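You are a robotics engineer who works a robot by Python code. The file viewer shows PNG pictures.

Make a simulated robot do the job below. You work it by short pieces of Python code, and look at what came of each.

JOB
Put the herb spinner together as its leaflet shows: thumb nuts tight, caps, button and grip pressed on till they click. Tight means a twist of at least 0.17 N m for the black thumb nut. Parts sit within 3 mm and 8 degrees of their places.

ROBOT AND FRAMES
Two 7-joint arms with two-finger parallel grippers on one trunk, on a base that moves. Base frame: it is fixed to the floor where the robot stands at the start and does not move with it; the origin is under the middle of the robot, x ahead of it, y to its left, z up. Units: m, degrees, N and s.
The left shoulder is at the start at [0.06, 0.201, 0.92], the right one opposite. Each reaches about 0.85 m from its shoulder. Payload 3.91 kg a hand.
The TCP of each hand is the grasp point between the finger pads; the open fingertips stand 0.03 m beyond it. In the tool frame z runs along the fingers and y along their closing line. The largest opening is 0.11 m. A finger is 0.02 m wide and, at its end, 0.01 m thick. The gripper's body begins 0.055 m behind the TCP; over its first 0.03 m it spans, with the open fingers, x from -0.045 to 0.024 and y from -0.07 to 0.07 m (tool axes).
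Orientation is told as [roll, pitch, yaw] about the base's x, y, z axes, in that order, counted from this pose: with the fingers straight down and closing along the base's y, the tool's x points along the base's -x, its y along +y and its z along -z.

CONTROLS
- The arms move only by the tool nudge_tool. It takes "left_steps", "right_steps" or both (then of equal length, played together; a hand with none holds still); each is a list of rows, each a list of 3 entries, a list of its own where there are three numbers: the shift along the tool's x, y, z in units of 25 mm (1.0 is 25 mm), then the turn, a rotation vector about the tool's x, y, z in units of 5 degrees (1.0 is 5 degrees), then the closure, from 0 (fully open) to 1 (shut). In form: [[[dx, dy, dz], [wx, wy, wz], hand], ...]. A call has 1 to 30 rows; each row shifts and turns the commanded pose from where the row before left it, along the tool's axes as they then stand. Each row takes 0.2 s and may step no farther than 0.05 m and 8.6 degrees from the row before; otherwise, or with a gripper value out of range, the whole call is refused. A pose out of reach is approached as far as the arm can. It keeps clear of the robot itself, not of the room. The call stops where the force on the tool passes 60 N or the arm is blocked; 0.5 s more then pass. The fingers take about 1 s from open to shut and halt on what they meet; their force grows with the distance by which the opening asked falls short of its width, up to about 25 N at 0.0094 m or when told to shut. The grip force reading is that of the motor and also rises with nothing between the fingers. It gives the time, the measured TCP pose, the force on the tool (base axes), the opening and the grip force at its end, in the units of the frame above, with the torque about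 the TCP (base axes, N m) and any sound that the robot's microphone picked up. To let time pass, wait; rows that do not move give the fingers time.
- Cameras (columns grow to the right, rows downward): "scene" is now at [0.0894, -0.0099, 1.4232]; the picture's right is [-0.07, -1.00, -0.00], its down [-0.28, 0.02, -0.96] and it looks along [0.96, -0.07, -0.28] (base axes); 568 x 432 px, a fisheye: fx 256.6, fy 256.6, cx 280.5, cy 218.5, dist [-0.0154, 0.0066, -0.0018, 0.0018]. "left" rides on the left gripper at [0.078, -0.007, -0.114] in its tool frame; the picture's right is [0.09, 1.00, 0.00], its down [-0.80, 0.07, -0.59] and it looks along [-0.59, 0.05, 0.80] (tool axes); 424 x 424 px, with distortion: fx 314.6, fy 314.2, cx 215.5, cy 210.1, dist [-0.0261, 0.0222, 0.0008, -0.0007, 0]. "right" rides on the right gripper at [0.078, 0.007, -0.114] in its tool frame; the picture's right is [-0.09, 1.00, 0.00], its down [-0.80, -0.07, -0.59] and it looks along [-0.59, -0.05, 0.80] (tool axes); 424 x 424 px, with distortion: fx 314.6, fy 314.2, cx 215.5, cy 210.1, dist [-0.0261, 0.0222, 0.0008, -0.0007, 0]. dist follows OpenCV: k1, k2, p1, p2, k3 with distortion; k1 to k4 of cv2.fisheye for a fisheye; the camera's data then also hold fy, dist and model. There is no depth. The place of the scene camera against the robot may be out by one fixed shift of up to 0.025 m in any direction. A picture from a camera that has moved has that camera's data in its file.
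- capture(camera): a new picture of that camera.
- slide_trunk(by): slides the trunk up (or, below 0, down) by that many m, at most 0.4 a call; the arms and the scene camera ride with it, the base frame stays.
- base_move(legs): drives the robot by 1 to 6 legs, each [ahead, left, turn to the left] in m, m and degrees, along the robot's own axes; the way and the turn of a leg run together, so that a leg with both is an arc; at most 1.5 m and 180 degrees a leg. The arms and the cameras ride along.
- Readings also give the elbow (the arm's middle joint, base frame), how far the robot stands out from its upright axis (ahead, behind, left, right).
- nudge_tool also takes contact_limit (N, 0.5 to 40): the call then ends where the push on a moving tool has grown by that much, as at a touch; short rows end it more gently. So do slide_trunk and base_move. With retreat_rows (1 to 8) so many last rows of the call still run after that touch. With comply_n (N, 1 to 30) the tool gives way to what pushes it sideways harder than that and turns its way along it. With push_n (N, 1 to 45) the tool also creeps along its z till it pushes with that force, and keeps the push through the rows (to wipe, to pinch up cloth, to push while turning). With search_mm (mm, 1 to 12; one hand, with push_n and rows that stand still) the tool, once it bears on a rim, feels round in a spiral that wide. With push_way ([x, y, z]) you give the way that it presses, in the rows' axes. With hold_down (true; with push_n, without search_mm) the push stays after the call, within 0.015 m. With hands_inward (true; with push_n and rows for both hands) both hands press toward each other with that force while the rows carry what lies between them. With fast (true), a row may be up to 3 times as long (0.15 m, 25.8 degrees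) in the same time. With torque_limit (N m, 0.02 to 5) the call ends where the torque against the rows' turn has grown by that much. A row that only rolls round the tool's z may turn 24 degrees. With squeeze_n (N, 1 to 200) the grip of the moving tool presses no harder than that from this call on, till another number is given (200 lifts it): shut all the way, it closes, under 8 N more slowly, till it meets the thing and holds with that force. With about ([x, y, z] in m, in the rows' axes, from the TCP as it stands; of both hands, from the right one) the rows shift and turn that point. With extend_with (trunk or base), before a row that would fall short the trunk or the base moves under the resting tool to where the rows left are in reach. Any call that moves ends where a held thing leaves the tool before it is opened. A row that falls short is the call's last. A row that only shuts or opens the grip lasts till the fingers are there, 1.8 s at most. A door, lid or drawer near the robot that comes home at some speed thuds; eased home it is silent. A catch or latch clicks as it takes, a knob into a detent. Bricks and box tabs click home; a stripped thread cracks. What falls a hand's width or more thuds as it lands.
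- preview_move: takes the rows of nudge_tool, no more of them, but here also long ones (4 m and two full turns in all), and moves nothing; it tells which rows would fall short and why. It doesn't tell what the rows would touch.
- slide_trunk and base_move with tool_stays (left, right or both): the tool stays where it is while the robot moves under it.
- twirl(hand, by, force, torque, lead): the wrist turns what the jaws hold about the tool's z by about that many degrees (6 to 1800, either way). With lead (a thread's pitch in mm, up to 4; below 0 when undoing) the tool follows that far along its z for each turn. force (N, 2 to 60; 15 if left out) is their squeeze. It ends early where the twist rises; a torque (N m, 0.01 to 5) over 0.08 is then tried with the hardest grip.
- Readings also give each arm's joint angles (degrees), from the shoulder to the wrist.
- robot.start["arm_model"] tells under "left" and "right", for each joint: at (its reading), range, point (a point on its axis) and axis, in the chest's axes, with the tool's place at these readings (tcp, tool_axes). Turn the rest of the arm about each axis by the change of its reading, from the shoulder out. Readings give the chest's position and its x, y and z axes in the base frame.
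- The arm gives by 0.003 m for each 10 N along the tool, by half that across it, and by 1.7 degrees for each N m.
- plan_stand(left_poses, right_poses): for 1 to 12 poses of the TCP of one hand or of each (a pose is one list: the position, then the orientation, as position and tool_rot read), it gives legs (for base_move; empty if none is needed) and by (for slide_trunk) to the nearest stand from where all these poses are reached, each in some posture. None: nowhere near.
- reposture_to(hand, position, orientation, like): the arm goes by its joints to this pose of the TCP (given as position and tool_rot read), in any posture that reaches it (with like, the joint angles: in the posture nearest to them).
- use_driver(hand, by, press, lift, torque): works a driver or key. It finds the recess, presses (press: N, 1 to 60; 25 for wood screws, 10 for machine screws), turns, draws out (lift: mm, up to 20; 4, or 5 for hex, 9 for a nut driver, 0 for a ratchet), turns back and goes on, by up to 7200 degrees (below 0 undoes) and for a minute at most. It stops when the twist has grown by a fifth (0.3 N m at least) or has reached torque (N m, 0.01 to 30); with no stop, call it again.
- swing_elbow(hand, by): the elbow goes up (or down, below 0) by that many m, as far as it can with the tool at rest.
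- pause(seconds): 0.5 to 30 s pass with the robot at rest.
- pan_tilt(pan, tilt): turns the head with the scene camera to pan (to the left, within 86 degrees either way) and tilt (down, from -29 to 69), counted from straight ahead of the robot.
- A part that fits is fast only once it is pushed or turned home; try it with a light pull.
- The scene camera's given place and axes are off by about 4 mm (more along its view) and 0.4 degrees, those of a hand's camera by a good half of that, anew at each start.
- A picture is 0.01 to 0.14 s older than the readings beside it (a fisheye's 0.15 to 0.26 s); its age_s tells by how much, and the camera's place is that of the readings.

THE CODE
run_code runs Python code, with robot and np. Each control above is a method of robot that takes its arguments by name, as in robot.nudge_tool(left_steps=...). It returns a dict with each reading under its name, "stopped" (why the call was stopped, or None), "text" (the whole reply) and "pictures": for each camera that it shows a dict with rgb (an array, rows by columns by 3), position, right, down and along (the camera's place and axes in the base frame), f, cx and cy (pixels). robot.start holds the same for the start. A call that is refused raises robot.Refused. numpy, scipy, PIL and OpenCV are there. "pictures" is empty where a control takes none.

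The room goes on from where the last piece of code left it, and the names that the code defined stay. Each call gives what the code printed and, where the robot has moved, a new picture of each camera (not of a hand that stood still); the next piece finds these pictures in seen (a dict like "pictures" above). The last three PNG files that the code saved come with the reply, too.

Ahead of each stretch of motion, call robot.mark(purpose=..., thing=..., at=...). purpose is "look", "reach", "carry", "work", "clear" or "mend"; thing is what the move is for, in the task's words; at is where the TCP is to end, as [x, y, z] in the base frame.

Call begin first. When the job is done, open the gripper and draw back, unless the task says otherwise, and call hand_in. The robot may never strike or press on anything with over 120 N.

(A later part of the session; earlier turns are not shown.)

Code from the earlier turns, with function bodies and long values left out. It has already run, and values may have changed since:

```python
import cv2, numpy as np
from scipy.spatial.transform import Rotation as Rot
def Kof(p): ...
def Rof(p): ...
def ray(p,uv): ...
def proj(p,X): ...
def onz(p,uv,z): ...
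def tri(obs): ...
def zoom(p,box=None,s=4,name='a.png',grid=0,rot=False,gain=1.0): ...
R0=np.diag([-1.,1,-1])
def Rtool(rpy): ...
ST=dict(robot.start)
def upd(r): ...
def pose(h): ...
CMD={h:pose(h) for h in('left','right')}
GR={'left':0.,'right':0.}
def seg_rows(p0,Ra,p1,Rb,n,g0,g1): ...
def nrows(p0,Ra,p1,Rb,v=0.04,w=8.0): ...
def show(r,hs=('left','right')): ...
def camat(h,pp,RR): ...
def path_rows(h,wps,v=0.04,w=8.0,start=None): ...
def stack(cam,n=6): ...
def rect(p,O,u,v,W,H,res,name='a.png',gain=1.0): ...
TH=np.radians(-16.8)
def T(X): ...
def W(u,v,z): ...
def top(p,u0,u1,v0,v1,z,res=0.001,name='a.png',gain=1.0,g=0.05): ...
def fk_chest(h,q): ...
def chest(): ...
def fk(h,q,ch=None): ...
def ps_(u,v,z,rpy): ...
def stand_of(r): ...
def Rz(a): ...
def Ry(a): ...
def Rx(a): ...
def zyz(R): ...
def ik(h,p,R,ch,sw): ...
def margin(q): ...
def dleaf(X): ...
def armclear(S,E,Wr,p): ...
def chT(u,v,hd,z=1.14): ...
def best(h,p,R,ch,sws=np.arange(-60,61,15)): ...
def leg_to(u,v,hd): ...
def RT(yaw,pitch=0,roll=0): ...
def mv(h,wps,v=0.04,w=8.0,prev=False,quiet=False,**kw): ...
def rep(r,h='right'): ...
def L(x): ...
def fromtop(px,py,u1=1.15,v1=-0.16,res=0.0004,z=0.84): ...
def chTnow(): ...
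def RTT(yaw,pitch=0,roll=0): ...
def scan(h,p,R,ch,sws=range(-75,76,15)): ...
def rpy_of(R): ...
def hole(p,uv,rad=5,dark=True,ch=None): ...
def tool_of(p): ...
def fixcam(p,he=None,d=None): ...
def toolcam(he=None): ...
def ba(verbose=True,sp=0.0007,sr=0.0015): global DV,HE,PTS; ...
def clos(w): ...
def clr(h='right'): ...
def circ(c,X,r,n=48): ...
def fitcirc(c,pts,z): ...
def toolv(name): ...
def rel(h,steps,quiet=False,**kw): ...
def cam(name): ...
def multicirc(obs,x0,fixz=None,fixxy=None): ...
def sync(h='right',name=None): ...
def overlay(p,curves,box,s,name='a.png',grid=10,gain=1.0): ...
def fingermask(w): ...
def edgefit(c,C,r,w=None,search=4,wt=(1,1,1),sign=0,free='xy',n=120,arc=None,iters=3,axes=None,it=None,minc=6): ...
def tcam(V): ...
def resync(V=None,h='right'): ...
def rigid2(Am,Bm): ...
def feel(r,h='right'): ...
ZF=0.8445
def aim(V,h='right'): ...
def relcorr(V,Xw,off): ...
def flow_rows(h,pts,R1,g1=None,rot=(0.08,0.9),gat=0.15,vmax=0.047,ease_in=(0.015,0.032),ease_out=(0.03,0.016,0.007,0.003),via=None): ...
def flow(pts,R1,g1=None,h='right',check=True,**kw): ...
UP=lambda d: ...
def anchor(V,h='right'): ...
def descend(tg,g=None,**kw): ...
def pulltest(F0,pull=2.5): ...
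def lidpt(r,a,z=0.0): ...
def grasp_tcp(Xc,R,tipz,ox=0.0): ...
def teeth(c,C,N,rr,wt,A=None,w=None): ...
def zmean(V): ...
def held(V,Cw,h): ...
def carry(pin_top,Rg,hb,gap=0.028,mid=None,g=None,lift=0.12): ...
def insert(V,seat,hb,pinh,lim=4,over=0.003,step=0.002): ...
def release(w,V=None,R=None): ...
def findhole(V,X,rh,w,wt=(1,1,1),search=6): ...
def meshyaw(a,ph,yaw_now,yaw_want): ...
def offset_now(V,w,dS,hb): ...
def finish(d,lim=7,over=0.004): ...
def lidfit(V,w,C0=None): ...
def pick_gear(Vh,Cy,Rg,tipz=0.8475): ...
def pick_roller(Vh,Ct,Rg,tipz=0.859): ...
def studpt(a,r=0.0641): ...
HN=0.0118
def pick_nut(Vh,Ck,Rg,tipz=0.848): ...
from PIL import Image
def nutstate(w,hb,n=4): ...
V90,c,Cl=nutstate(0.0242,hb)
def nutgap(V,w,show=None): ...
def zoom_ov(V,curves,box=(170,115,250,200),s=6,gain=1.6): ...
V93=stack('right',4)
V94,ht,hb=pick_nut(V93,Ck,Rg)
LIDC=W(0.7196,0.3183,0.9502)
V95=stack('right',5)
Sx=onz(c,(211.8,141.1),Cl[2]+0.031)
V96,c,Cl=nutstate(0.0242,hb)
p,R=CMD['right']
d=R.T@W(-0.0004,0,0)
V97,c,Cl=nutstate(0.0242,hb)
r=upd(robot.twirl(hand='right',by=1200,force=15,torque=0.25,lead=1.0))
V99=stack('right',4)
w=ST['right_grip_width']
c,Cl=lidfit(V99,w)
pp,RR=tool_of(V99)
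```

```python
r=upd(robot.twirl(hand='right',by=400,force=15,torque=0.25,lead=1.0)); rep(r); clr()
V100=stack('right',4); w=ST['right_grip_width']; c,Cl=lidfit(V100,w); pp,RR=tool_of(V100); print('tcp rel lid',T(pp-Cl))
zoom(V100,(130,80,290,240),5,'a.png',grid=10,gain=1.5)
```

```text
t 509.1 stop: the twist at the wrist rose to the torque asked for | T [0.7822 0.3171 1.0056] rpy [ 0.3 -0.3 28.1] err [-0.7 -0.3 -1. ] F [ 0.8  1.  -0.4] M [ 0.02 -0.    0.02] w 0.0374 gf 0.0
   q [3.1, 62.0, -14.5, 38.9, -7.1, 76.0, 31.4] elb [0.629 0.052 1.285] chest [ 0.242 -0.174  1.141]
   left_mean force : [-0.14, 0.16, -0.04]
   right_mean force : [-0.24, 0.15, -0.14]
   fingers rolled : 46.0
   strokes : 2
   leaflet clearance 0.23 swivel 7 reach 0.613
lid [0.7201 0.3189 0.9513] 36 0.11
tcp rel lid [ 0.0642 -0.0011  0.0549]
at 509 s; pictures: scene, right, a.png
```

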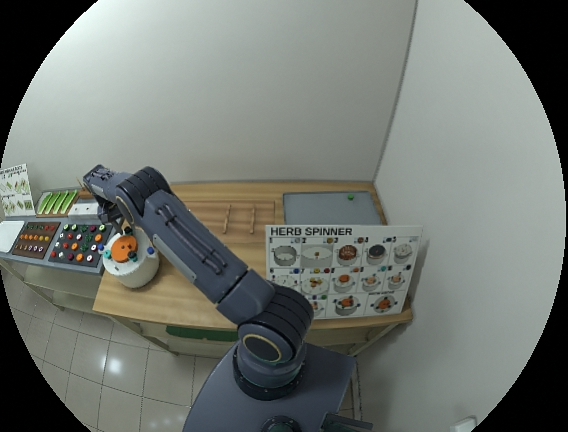

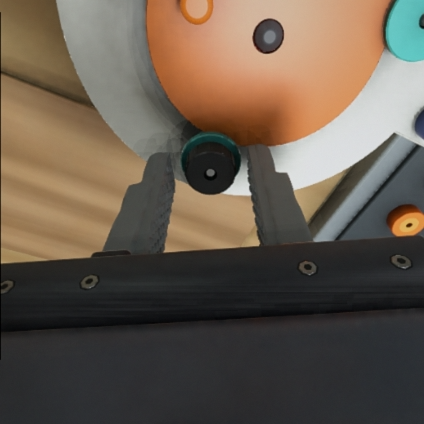

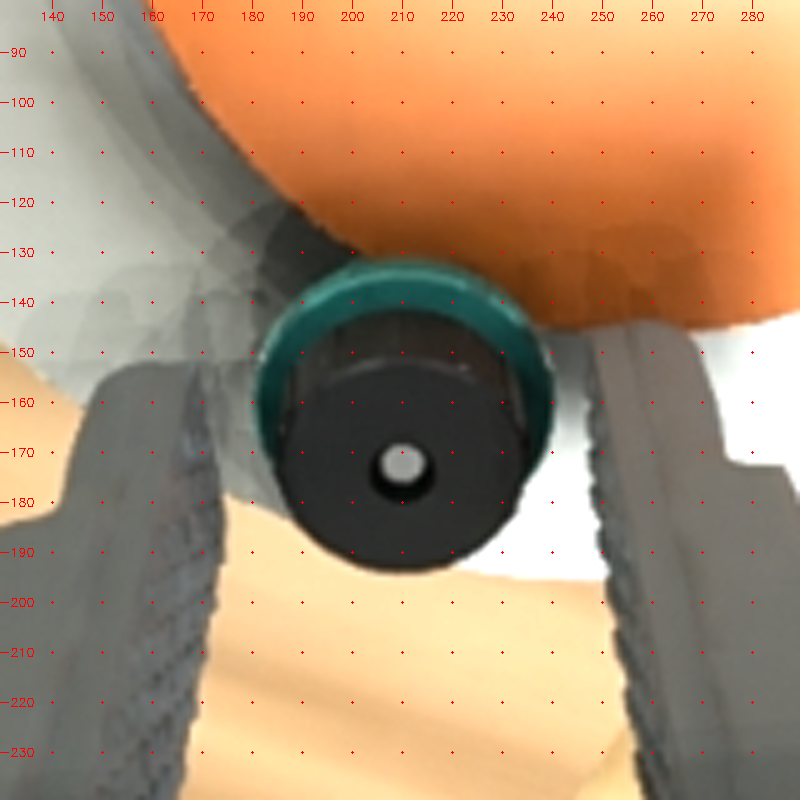

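```python
resync(V100); CMD['right']=(CMD['right'][0],RT(28.1)); GR['right']=clos(0.038)
K3=W(0.835,-0.428,0.852); Rg=RT(50); tg=grasp_tcp(K3,Rg,0.848,-0.0005); p=CMD['right'][0]
pts=[p+W(0,-0.005,0.075),W(0.87,-0.03,1.07),W(0.90,-0.28,1.02),tg+W(0.02,0,0.10),tg+UP(0.04)]
robot.mark(purpose='reach',thing='third black thumb nut',at=L(tg))
r=flow(pts,Rg,clos(0.038))
V101=stack('right',4); c=fixcam(V101)
overlay(V101,[circ(c,np.r_[K3[:2],ZF+HN],0.0124)],(0,0,424,300),2.5,'a.png',grid=0)
```

```text
t 514.7 stop: None | T [ 0.8366 -0.4267  0.9082] rpy [ 0.4 -0.8 50. ] err [ 2.   1.7 -9.8] F [-0.1 -0.6  0.7] M [-0.   -0.03  0.  ] w 0.0374 gf 0.1
   q [86.7, 30.7, -17.8, 92.5, 21.2, 40.2, -97.1] elb [ 0.697 -0.288  1.355] chest [ 0.241 -0.176  1.14 ]
   leaflet clearance 0.111 swivel -13 reach 0.45
at 515 s; pictures: scene, right, a.png
```

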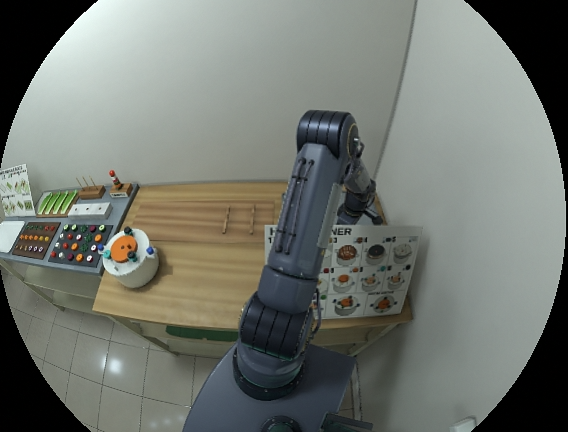

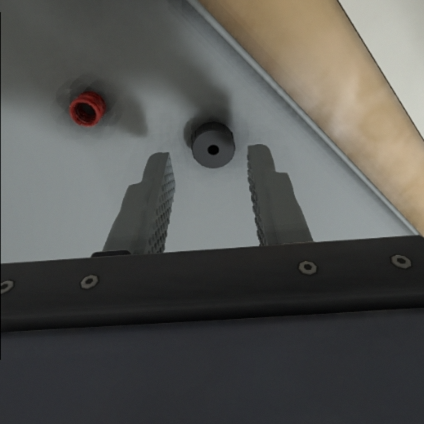

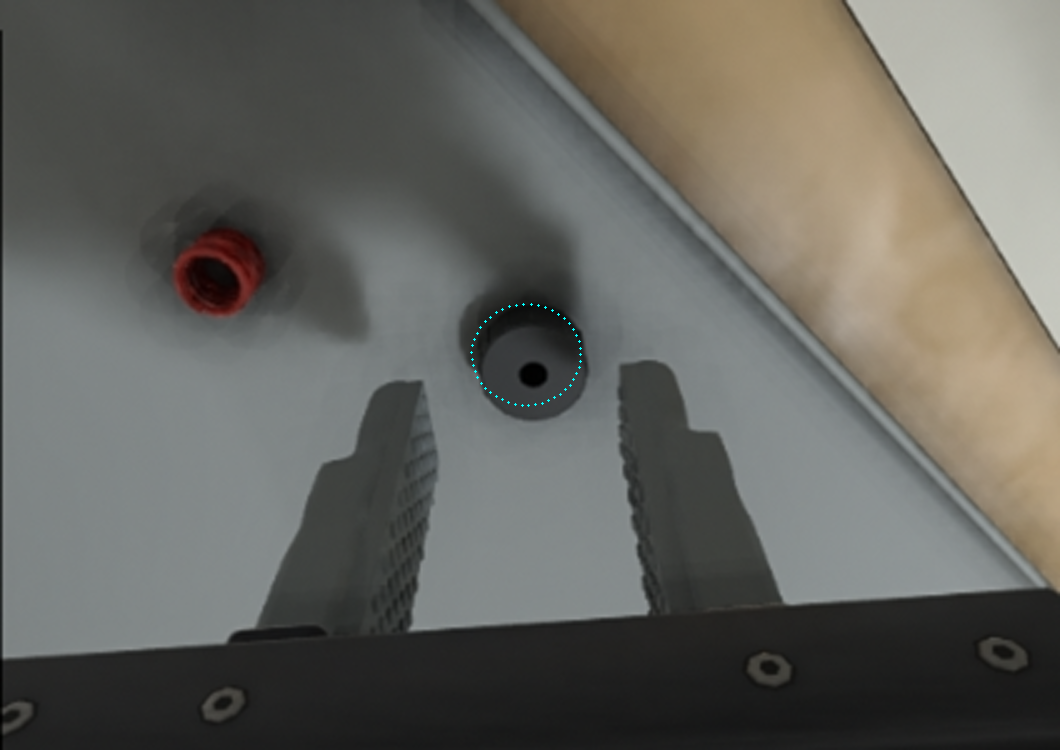

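```python
def tilt_of(R): return Rot.from_matrix(Rz(-TH)@R@R0.T).as_euler('xyz',degrees=True).round(2)
print(tilt_of(tool_of(V101)[1]),tilt_of(pose('right')[1]),T(tool_of(V101)[0]))
Ck=findhole(V101,onz(c,(213,150),ZF+HN),0.0033,0.038,(1,1,1),4)
def descend2(tg,Rg,g=None,**kw):
    p,R=CMD['right']; d=tg-p
    return mv('right',[(tg-d*[0,0,0.55],Rg,None,2),(tg-d*[0,0,0.12],Rg,None,2),(tg,Rg,None,2)]+([(tg,Rg,g,1)] if g is not None else []),**kw)
resync(V101); anchor(V101); tg=grasp_tcp(np.r_[Ck[:2],0.852],Rg,0.848,-0.0005); r=descend2(tg,Rg,1.0); clr()
V102=stack('right',5); pp,RR=tool_of(V102); dz=(zmean(V102)*2+tg[2])/3-pp[2]; print(tilt_of(RR))
C2=findhole(V102,np.r_[Ck[:2],ZF+HN-dz],0.0033,0.025,(1,1,1),3); ht,hb=held(V102,C2,HN); print(ht,hb)
zoom(V102,(130,80,290,240),5,'a.png',grid=10,gain=1.8)
```

```text
[ 0.38 -0.86 49.87] [ 0.4 -0.8 50. ] [ 0.837  -0.4266  0.9084]
hole [ 0.8371 -0.4235  0.8563] 0.0032 120 0.08
t 516.8 stop: None | T [ 0.8335 -0.4244  0.8797] rpy [ 0.1  0.4 49.8] err [-3.3 -0.5  1.7] F [ 0.4 -0.4 -0.3] M [0.01 0.01 0.01] w 0.0233 gf 25.2
   q [86.1, 34.3, -17.4, 92.7, 21.4, 36.0, -96.4] elb [ 0.704 -0.288  1.338] chest [ 0.241 -0.176  1.14 ]
   leaflet clearance 0.101 swivel -13 reach 0.449
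[ 0.02  0.37 49.86]
hole [ 0.8364 -0.4221  0.8569] 0.00324 120 0.1
[-0.0007  0.0001  0.0229] [-0.0008  0.0001  0.0347]
at 517 s; pictures: scene, right, a.png
```

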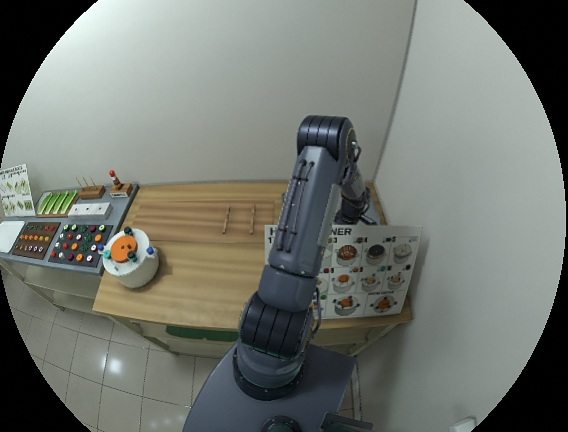

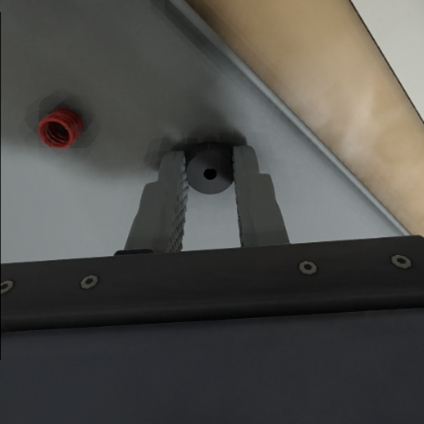

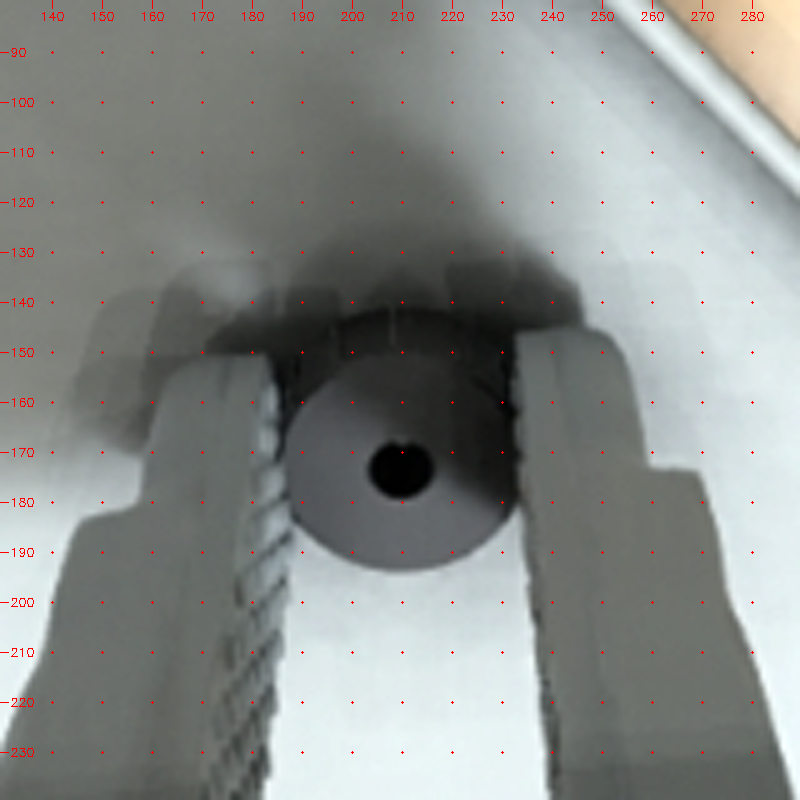

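```python
dS=W(-0.0314,0.0558,0); Rg=RT(178); resync(V102); p,Rm=CMD['right']; CMD['right']=(p,Rm@Rot.from_rotvec(0.4*Rot.from_matrix(Rm.T@RT(50)).as_rotvec()).as_matrix())
tg=LIDC+dS+UP(0.031+0.033)-Rg@hb
pts=[p+W(0.015,0,0.11),W(0.91,-0.28,1.04),W(0.84,0.03,1.08),tg+W(0.012,-0.03,0.025),tg]
robot.mark(purpose='carry',thing='third black thumb nut onto the front-left stud',at=L(tg-UP(0.04)))
r=flow(pts,Rg,rot=(0.12,0.9))
V103=stack('right',5); c,Cl=lidfit(V103,0.0233); S=Cl+dS; print(tilt_of(tool_of(V103)[1]))
overlay(V103,[circ(c,S+UP(0.031),0.0028,24),circ(c,S+UP(0.022),0.016)],(170,90,250,200),8,'a.png'); print(proj(c,S+UP(0.031)))
```

```text
t 523.0 stop: None | T [0.6862 0.3697 1.0481] rpy [  0.2   0.1 178.2] err [-2.7 -4.4 -0.8] F [ 0.5  0.3 -0.9] M [ 0.    0.02 -0.01] w 0.023 gf 24.4
   q [-0.1, 64.3, 12.1, 33.6, -31.1, 85.6, -101.6] elb [0.61  0.066 1.279] chest [ 0.242 -0.174  1.141]
   leaflet clearance 0.235 swivel 31 reach 0.622
lid [0.7201 0.3193 0.9511] 32 0.25
[  0.19  -0.03 178.23]
[201.9173 132.0222]
at 523 s; pictures: scene, right, a.png
```

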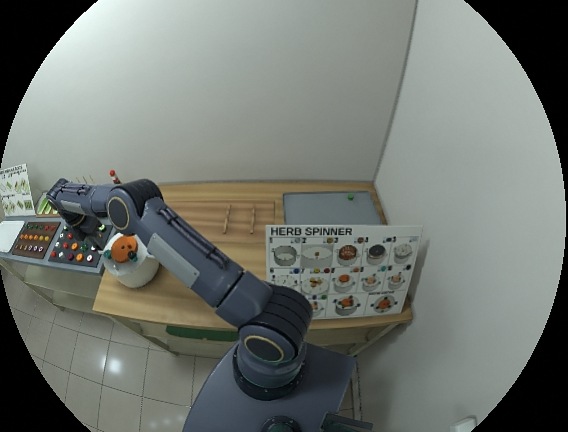

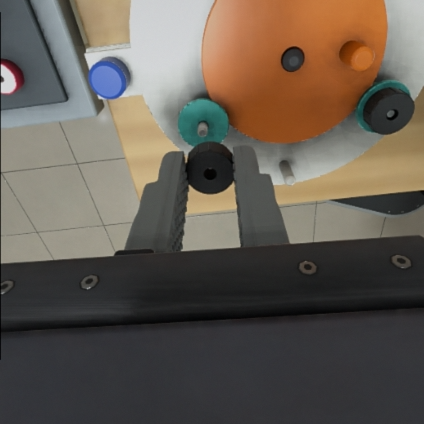

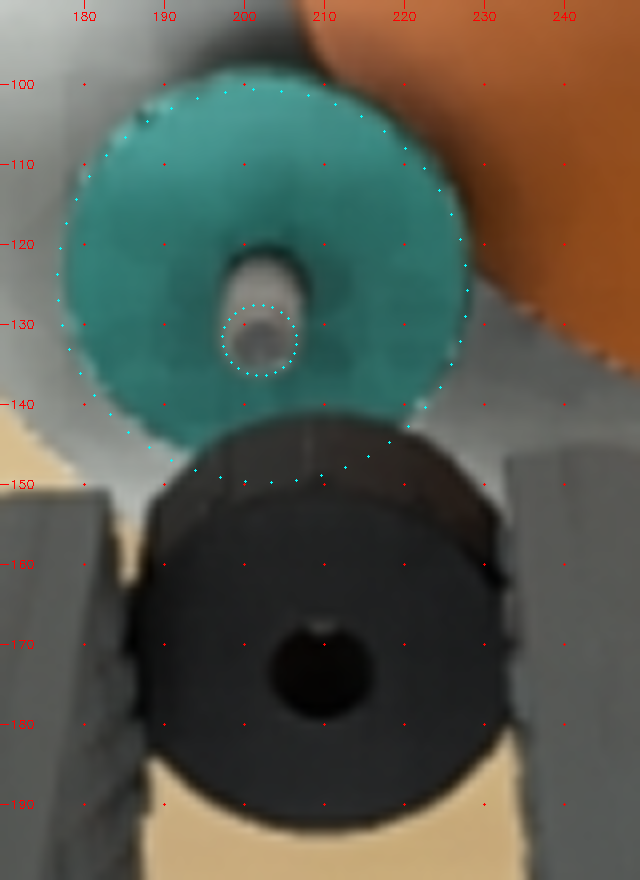

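```python
Sx=onz(c,(202.0,133.4),Cl[2]+0.031); print(T(Sx-Cl))
r,end=insert(V103,Sx-UP(0.007),hb,0.007,lim=3.5,over=0.003,step=0.0015)
V104,c,Cl=nutstate(0.0232,hb)
zoom(V104,(130,80,290,240),5,'a.png',grid=10,gain=1.5)
```

```text
[-0.0323  0.0559  0.031 ]
corr [  4.0541   4.4203 -37.8207]
t 525.4 stop: stopped in row 6 (right hand): the force on the tool changed by as much as was asked; the commanded pose now lies on the row's line, as far along as the tool got | T [0.69   0.3761 1.0172] rpy [  0.2   0.1 178.2] err [0. 0. 0.] F [-0.2  0.   0.9] M [-0.    0.01  0.03] w 0.023 gf 24.7
   q [0.8, 67.7, 11.7, 31.9, -31.2, 83.4, -102.3] elb [0.615 0.075 1.258] chest [ 0.242 -0.174  1.141]
   stopped in row 6 (right hand) : the force on the tool changed by as much as was asked; the commanded pose now lies on the row's line, as far along as the tool got
short of the seat by 6.2 mm (array([-0.22,  0.04,  0.9 ]), array([-0.  ,  0.01,  0.03]))
lid [0.7203 0.3189 0.9517] 29 0.25
nut bottom rel lid [-0.0313  0.0576  0.0311] abs z 0.9829
at 525 s; pictures: scene, right, a.png
```

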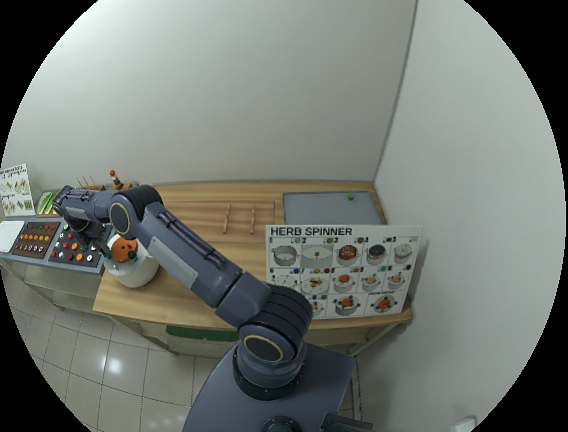

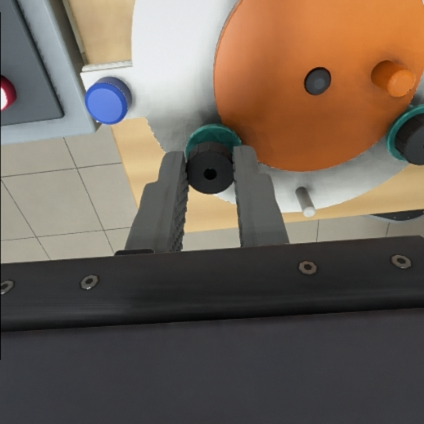

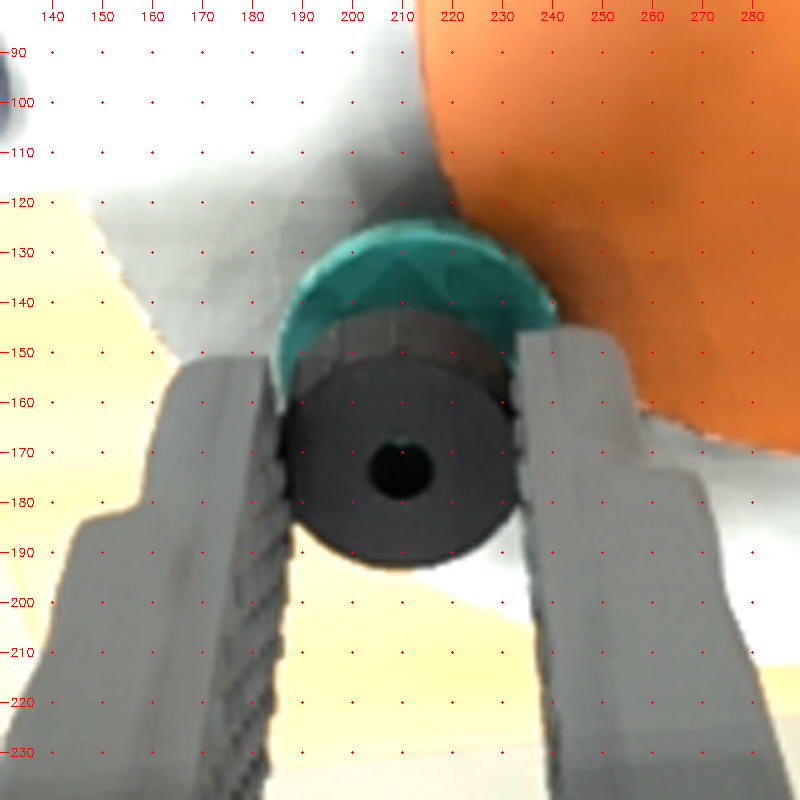

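```python
pp,RR=tool_of(V104); d=(Cl+W(-0.0322,0.0559,0.024))-(pp+RR@hb); print(T(d)*1000)
r=finish(d,lim=4,over=0.002)
V105,c,Cl=nutstate(0.0232,hb)
zoom(V105,(130,80,290,240),5,'a.png',grid=10,gain=1.5)
```

```text
[-0.8912 -1.6981 -7.1421]
t 527.2 stop: stopped in row 6 (right hand): the force on the tool changed by as much as was asked; the commanded pose now lies on the row's line, as far along as the tool got | T [0.6896 0.3753 1.0107] rpy [  0.2   0.1 178.2] err [0. 0. 0.] F [-1.3 -1.3 -1. ] M [-0.    0.01  0.01] w 0.023 gf 24.5
   q [1.1, 67.8, 11.6, 33.0, -31.2, 82.4, -102.0] elb [0.611 0.072 1.258] chest [ 0.242 -0.174  1.141]
   stopped in row 6 (right hand) : the force on the tool changed by as much as was asked; the commanded pose now lies on the row's line, as far along as the tool got
(array([-1.27, -1.32, -1.  ]), array([-0.  ,  0.01,  0.01]))
lid [0.7193 0.3203 0.9508] 33 0.22
nut bottom rel lid [-0.0309  0.0555  0.0248] abs z 0.9756
at 527 s; pictures: scene, right, a.png
```

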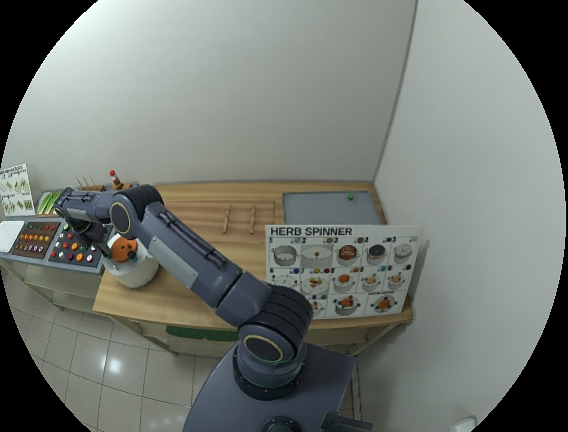

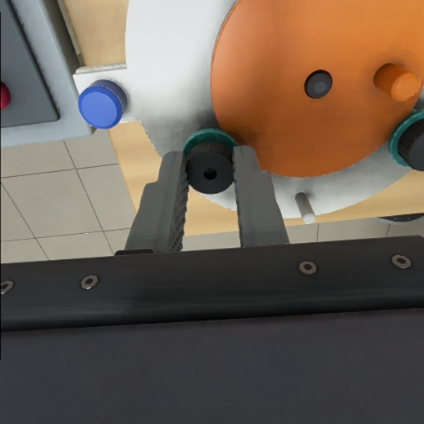

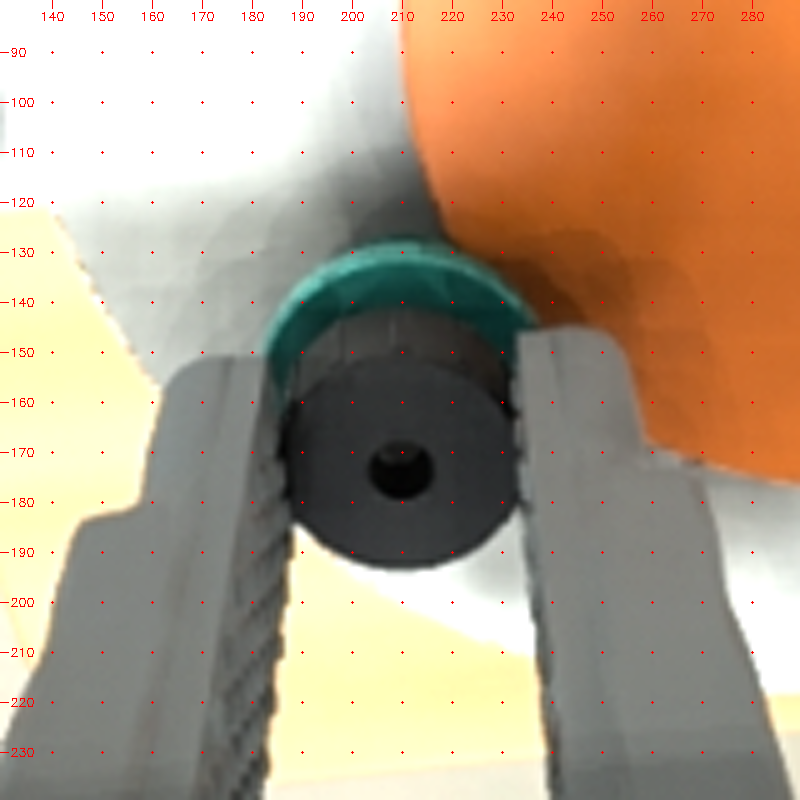

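```python
print(ST["right joints allow a turn about the tool's z of"])
robot.mark(purpose='work',thing='screw the third black thumb nut tight',at=L(pose('right')[0]-UP(0.004)))
p,R=CMD['right']; d=R.T@W(-0.0003,-0.0003,0)
r=rel('right',[(d,1),((0,0,0),3),((0,0,0),9,None,(0,0,171)),((0,0,0),4,None,(0,0,76))],push_n=4,torque_limit=0.12,about=[float(hb[0]),float(hb[1]),0.03]); print(feel(r))
V106,c,Cl=nutstate(0.0232,hb)
assert r['stopped'] is None
r=upd(robot.twirl(hand='right',by=1300,force=15,torque=0.25,lead=1.0)); rep(r); clr()
V107=stack('right',4); w=ST['right_grip_width']; c,Cl=lidfit(V107,w); pp,RR=tool_of(V107); print('tcp rel lid',T(pp-Cl))
zoom(V107,(130,80,290,240),5,'a.png',grid=10,gain=1.5)
```

```text
[290.0, -70.0]
t 531.1 stop: None | T [0.6874 0.3758 1.0084] rpy [ -0.1  -0.1 -68.7] err [0. 0. 0.] F [-0.8 -1.3  4.4] M [-0.   -0.03  0.04] w 0.023 gf 24.8
   q [-8.0, 68.8, -22.2, 32.9, 0.7, 79.8, 135.9] elb [0.568 0.092 1.272] chest [ 0.242 -0.175  1.141]
(array([-0.76, -1.28,  4.4 ]), array([-0.  , -0.03,  0.04]))
lid [0.718  0.3205 0.95  ] 63 0.12
nut bottom rel lid [-0.0304  0.0552  0.0238] abs z 0.9738
t 594.2 stop: the twist at the wrist rose to the torque asked for | T [0.6898 0.376  1.0088] rpy [-0.7  0.8 26.6] err [2.3 0.2 0.4] F [-0.   0.7 -0.3] M [ 0.02 -0.04  0.01] w 0.0363 gf 0.0
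   q [-5.5, 69.1, -13.9, 31.0, -7.1, 81.7, 42.7] elb [0.581 0.088 1.266] chest [ 0.242 -0.174  1.141]
   left_mean force : [0.19, 0.08, 0.12]
   right_mean force : [-0.28, -0.22, -0.11]
   fingers rolled : 840.0
   strokes : 7
   leaflet clearance 0.242 swivel 7 reach 0.626
lid [0.7199 0.32   0.9511] 32 0.13
tcp rel lid [-0.0297  0.0564  0.0575]
at 594 s; pictures: scene, right, a.png
```

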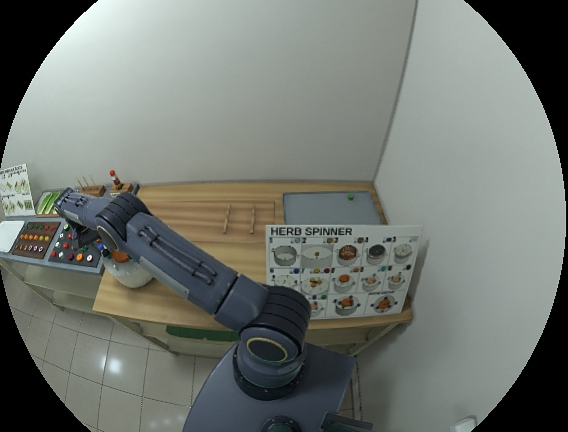

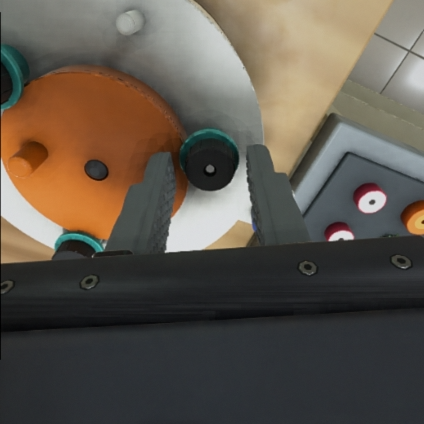

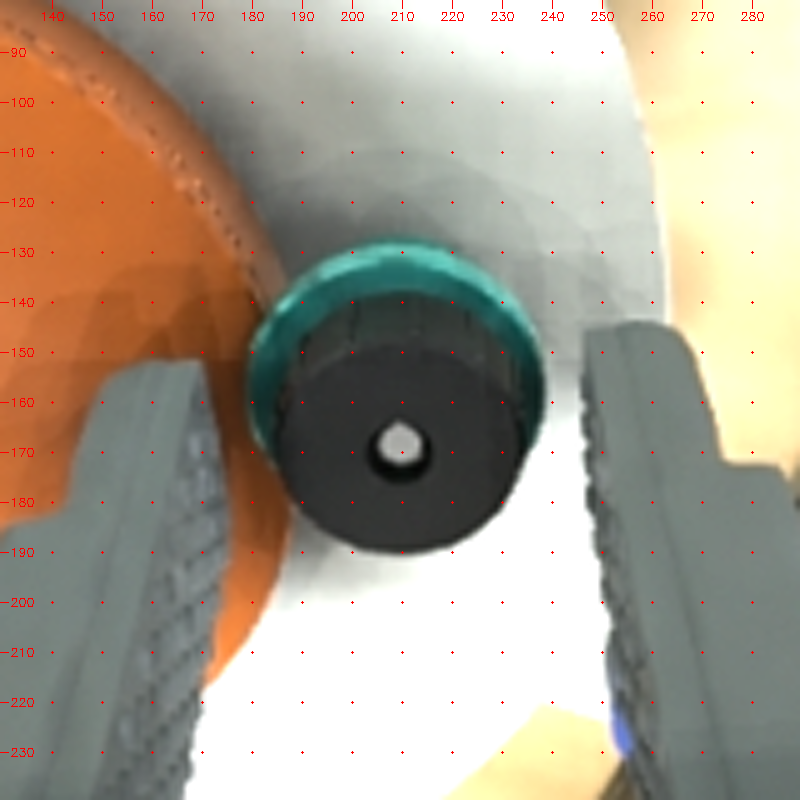

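```python
ims=[zoom(V101,(60,80,120,140),7,None,10,gain=1.8),zoom(V102,(30,100,90,160),7,None,10,gain=1.8),zoom(V94,(272,0,332,60),7,None,10,gain=1.8)]
ims2=[zoom(V105,(275,175,335,235),7,None,10,gain=1.0),zoom(V107,(100,0,160,60),7,None,10,gain=1.0),zoom(V90,(45,110,105,170),7,None,10,gain=1.0)]
Image.fromarray(np.vstack([np.hstack(ims),np.hstack(ims2)])).save('a.png')
```

```text
at 594 s; pictures: a.png
```

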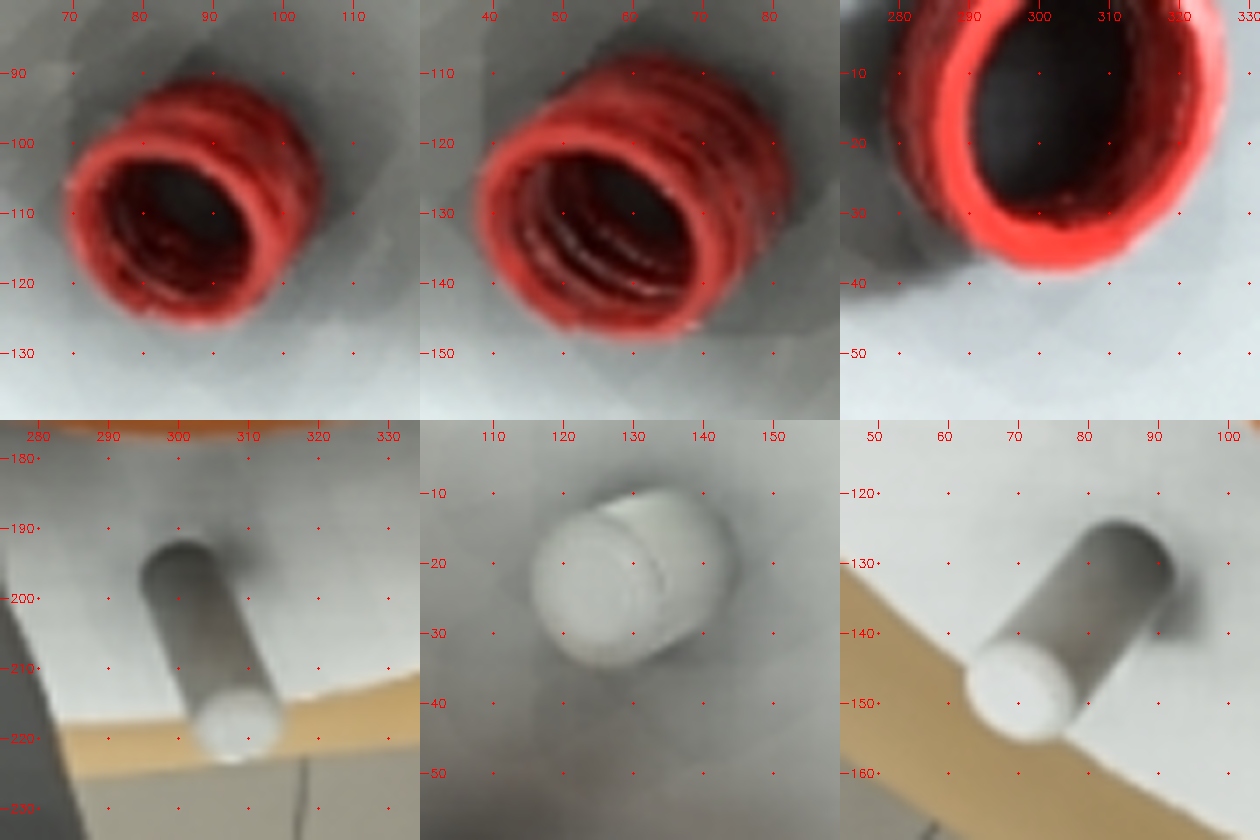

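```python
def tri(obs):
    A=np.zeros((3,3));b=np.zeros(3)
    for o,d in obs:
        d=d/np.linalg.norm(d); M=np.eye(3)-np.outer(d,d); A+=M; b+=M@o
    X=np.linalg.solve(A,b); return X,[round(np.linalg.norm(np.cross(X-o,d/np.linalg.norm(d)))*1000,2) for o,d in obs]
obs=[]
for Vx,uv in ((V101,(84.6,112.0)),(V102,(56.2,132.4)),(V94,(305.5,12.5)),(V93,(286.5,9.5))):
    c_=fixcam(Vx); obs.append((c_['position'],ray(c_,uv)))
X,e=tri(obs); print('spring top',T(X),e)
for Vx in (V101,V102):
    c_=fixcam(Vx); Xo=onz(c_,(84.6,112.0) if Vx is V101 else (56.2,132.4),X[2])
    C_,r_,n_,e_,E=edgefit(c_,Xo,0.0058,None,free='xyr',wt=(1,0,0),sign=1,search=2); print('inner',T(C_),r_,n_,e_)
    C_,r_,n_,e_,E=edgefit(c_,C_,0.008,None,free='r'+'xy',wt=(1,-1,0),sign=-1,search=2,arc=lambda E:E[:,0]-E[:,1]<proj(c_,C_)@[1,-1]); print('outer',T(C_),r_,n_,e_)
obs=[];obs2=[]
for Vx,w_,uv,uv2 in ((V105,0.023,(308.4,218.2),(300.2,197.0)),(V107,0.036,(125.0,23.5),(136,18.5)),(V90,0.024,(70.5,148.3),(85.3,130.3))):
    c_,Cl_=lidfit(Vx,w_); obs.append((c_['position']-Cl_,ray(c_,uv))); obs2.append((c_['position']-Cl_,ray(c_,uv2)))
Xp,e=tri(obs); print('post top rel lid',T(Xp),e); Xb,e=tri(obs2); print('post foot',T(Xb),e)
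c_,Cl_=lidfit(V90,0.024); C_,r_,n_,e_,E=edgefit(c_,onz(c_,(70.5,148.3),Cl_[2]+Xp[2]),0.004,None,free='xyr',wt=(0,0,1),sign=-1,search=2); print(T(C_-Cl_),r_)
SPR=X
```

```text
spring top [ 0.8673 -0.4878  0.8604] [np.float64(0.31), np.float64(0.72), np.float64(0.92), np.float64(0.6)]
inner [ 0.8674 -0.4876  0.8604] 0.005593236733075537 111 0.2
outer [ 0.8677 -0.4879  0.8604] 0.007450275855363994 62 0.2
inner [ 0.8688 -0.4873  0.8604] 0.005884801854033551 120 0.21
outer [ 0.8689 -0.4876  0.8604] 0.0074012835054905884 62 0.19
lid [0.7195 0.3202 0.951 ] 31 0.18
lid [0.7199 0.32   0.9511] 32 0.13
lid [0.7194 0.3183 0.9512] 35 0.11
post top rel lid [-0.0769  0.0007  0.0237] [np.float64(0.33), np.float64(0.12), np.float64(0.31)]
post foot [-0.0768  0.0005  0.0006] [np.float64(0.27), np.float64(0.25), np.float64(0.07)]
lid [0.7194 0.3183 0.9512] 35 0.11
[-0.0773  0.0004  0.0237] 0.0038567223299720414
at 594 s; pictures: none, as the robot has not moved
```

```python
HS=0.016; POST=W(-0.0769,0.0006,0); HP=0.0237
resync(V107); print(tilt_of(CMD['right'][1])); GR['right']=clos(0.0365)
Ks=W(0.868,-0.4876,0.853); Rg=RT(20); tg=grasp_tcp(Ks,Rg,0.849,-0.0005); p=CMD['right'][0]
pts=[p+W(0,-0.008,0.07),W(0.85,-0.02,1.07),W(0.91,-0.31,1.03),tg+W(0.012,0,0.10),tg+UP(0.042)]
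robot.mark(purpose='reach',thing='red spring',at=L(tg))
r=flow(pts,Rg,clos(0.03))
V108=stack('right',4); c=fixcam(V108); print(tilt_of(tool_of(V108)[1]),T(tool_of(V108)[0]))
overlay(V108,[circ(c,np.r_[Ks[:2],ZF+HS],0.0075)],(0,0,424,300),2.5,'a.png',grid=0,gain=1.3)
```

```text
[-0.67  0.85 26.58]
t 600.4 stop: None | T [ 0.8627 -0.489   0.9193] rpy [ 0.3  0.  20.1] err [-4.9 -1.3 -1.7] F [-0.3  0.5  0.2] M [-0.02 -0.01  0.  ] w 0.0305 gf 0.0
   q [88.2, 37.3, -25.1, 77.7, 26.9, 50.8, -72.6] elb [ 0.716 -0.3    1.324] chest [ 0.242 -0.177  1.141]
   leaflet clearance 0.136 swivel -20 reach 0.507
[ 0.22  0.02 20.09] [ 0.8646 -0.4892  0.9195]
at 600 s; pictures: scene, right, a.png
```

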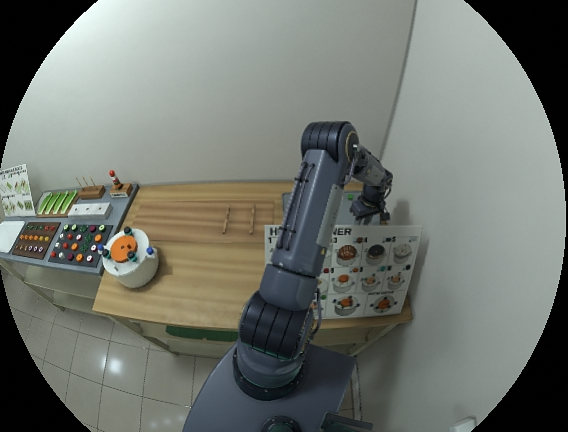

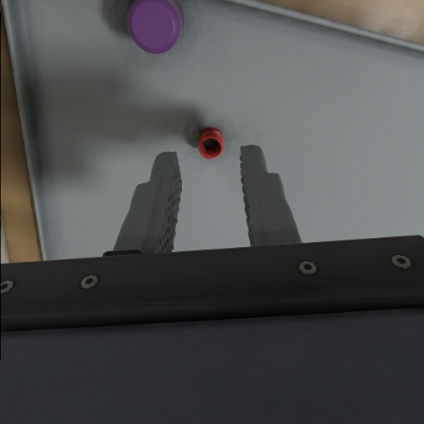

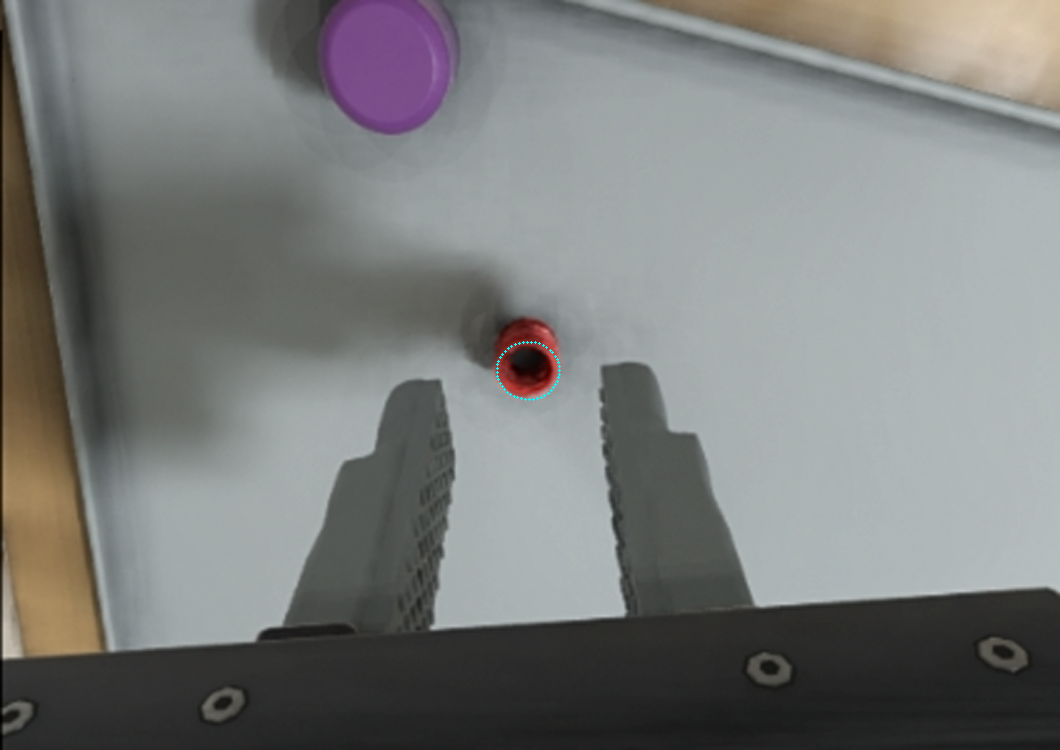

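```python
Cs,r_,n_,e_,E=edgefit(c,np.r_[Ks[:2],ZF+HS],0.0075,0.03,free='xy',wt=(1,-1,0),sign=-1,search=2.5,arc=lambda E:E[:,1]>146); print(T(Cs),n_,e_)
anchor(V108); tg=grasp_tcp(np.r_[Cs[:2],0.853],Rg,0.849,-0.0005); r=descend(tg,1.0,squeeze_n=10); clr()
V109=stack('right',5); pp,RR=tool_of(V109); dz=(zmean(V109)*2+tg[2])/3-pp[2]; c=fixcam(V109); w=ST['right_grip_width']
C2,r_,n_,e_,E=edgefit(c,np.r_[Cs[:2],ZF+HS-dz],0.0057,None,free='xyr',wt=(1,0,0),sign=1,search=3); print(T(C2),r_,n_,e_)
ht,hb=held(V109,C2,HS); print(ht,hb)
overlay(V109,[circ(c,C2,r_),circ(c,C2-UP(HS),0.0075)],(170,125,250,205),8,'a.png',gain=1.4)
```

```text
[ 0.8676 -0.4881  0.8605] 63 0.18
t 603.2 stop: None | T [ 0.8658 -0.489   0.8784] rpy [ 0.3  0.  20.1] err [-1.3 -0.8 -0.6] F [-0.   0.4  0.3] M [-0.01  0.01 -0.02] w 0.0152 gf 9.1
   q [89.2, 42.3, -23.3, 76.5, 28.6, 47.0, -73.2] elb [ 0.73  -0.308  1.298] chest [ 0.242 -0.177  1.141]
   leaflet clearance 0.12 swivel -20 reach 0.511
[ 0.8679 -0.4876  0.8598] 0.005598159736163407 83 0.09
[-0.0002  0.0001  0.0178] [-0.0002  0.      0.0338]
at 603 s; pictures: scene, right, a.png
```

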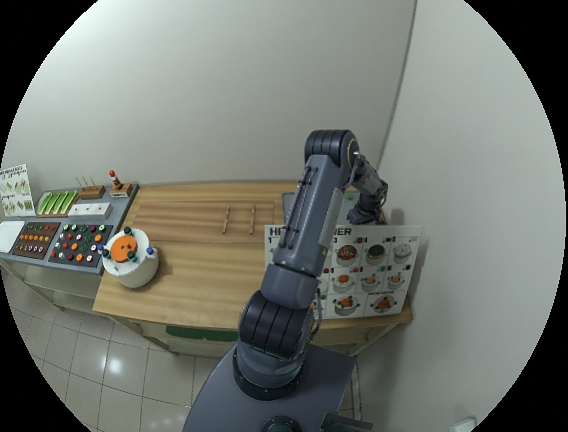

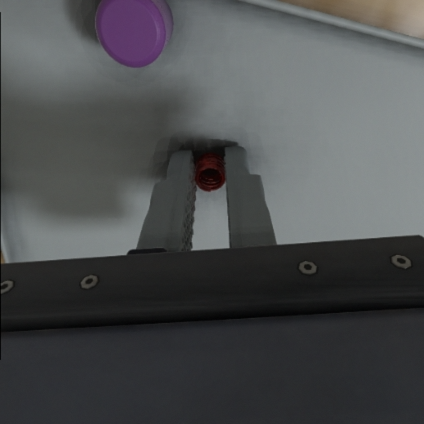

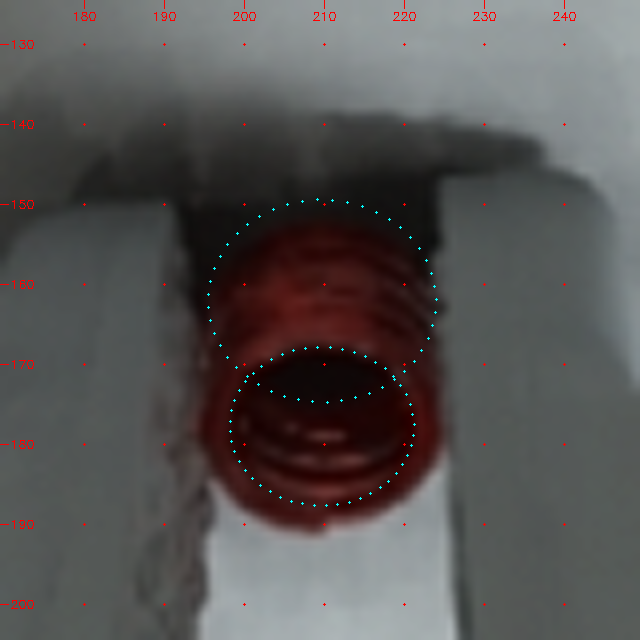

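```python
resync(V109); p,Rm=CMD['right']; CMD['right']=(p,Rm@Rot.from_rotvec(0.4*Rot.from_matrix(Rm.T@RT(20)).as_rotvec()).as_matrix())
Rg=RT(20); tg=LIDC+POST+UP(HP+0.026)-Rg@hb
pts=[p+W(0.01,0,0.11),W(0.91,-0.30,1.04),W(0.83,0.02,1.09),tg+W(0.008,-0.025,0.05),tg]
robot.mark(purpose='carry',thing='red spring onto the white post',at=L(tg-UP(HP+0.026)))
r=flow(pts,Rg)
V110=stack('right',5); c,Cl=lidfit(V110,0.0152); S=Cl+POST; print(tilt_of(tool_of(V110)[1]))
overlay(V110,[circ(c,S+UP(HP),0.0039,24),circ(c,S,0.0039,24)],(170,100,250,200),8,'a.png'); print(proj(c,S+UP(HP)))
```

```text
t 609.2 stop: None | T [0.6434 0.3198 1.0305] rpy [ 0.  0. 20.] err [ 0.9  1.  -3.2] F [-0.4  0.1 -0.8] M [-0.02  0.04  0.  ] w 0.0151 gf 9.6
   q [-11.0, 52.2, -12.0, 61.8, -11.4, 68.1, 55.6] elb [0.57  0.035 1.354] chest [ 0.241 -0.174  1.141]
   leaflet clearance 0.253 swivel 11 reach 0.558
lid [0.719  0.3183 0.9496] 62 0.2
[ 0.03 -0.06 20.04]
[209.8243 139.591 ]
at 609 s; pictures: scene, right, a.png
```

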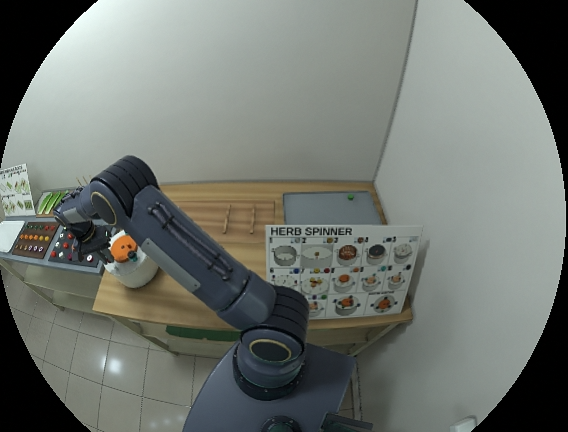

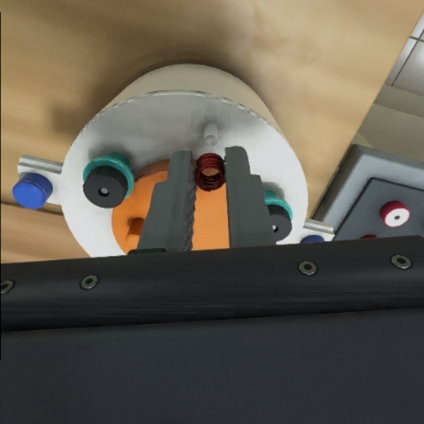

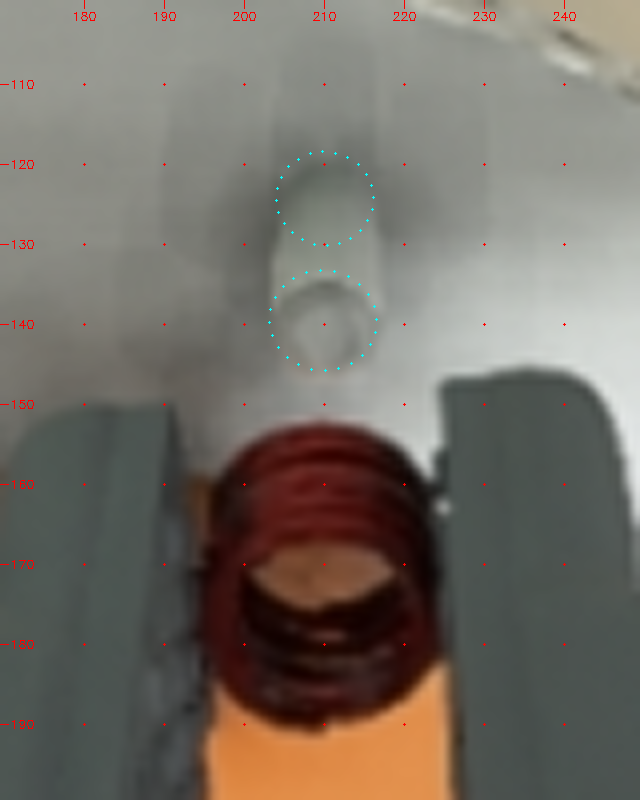

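```python
Sx=onz(c,(210.0,141.0),Cl[2]+HP); print(T(Sx-Cl))
hb=np.array([-0.0011,0.0,0.0338])
r,end=insert(V110,Sx-UP(HP),hb,HP,lim=3,over=0.003,step=0.003)
V111,c,Cl=nutstate(0.0152,hb)
zoom(V111,(130,80,290,240),5,'a.png',grid=10,gain=1.3)
```

```text
[-0.0761  0.0009  0.0237]
corr [ -2.7297  -0.7797 -46.5314]
t 613.1 stop: stopped in row 11 (right hand): the force on the tool changed by as much as was asked; the commanded pose now lies on the row's line, as far along as the tool got | T [0.6407 0.3178 0.9841] rpy [ 0.  0. 20.] err [0. 0. 0.] F [0.2 0.4 0.5] M [-0.01 -0.   -0.01] w 0.0151 gf 9.7
   q [-9.8, 55.7, -12.2, 64.5, -11.3, 61.8, 55.9] elb [0.572 0.05  1.333] chest [ 0.241 -0.174  1.141]
   stopped in row 11 (right hand) : the force on the tool changed by as much as was asked; the commanded pose now lies on the row's line, as far along as the tool got
short of the seat by -3.1 mm (array([0.2 , 0.37, 0.5 ]), array([-0.01, -0.  , -0.01]))
lid [0.7193 0.3198 0.9487] 46 0.4
nut bottom rel lid [-0.0758  0.0003  0.0006] abs z 0.9493
at 613 s; pictures: scene, right, a.png
```

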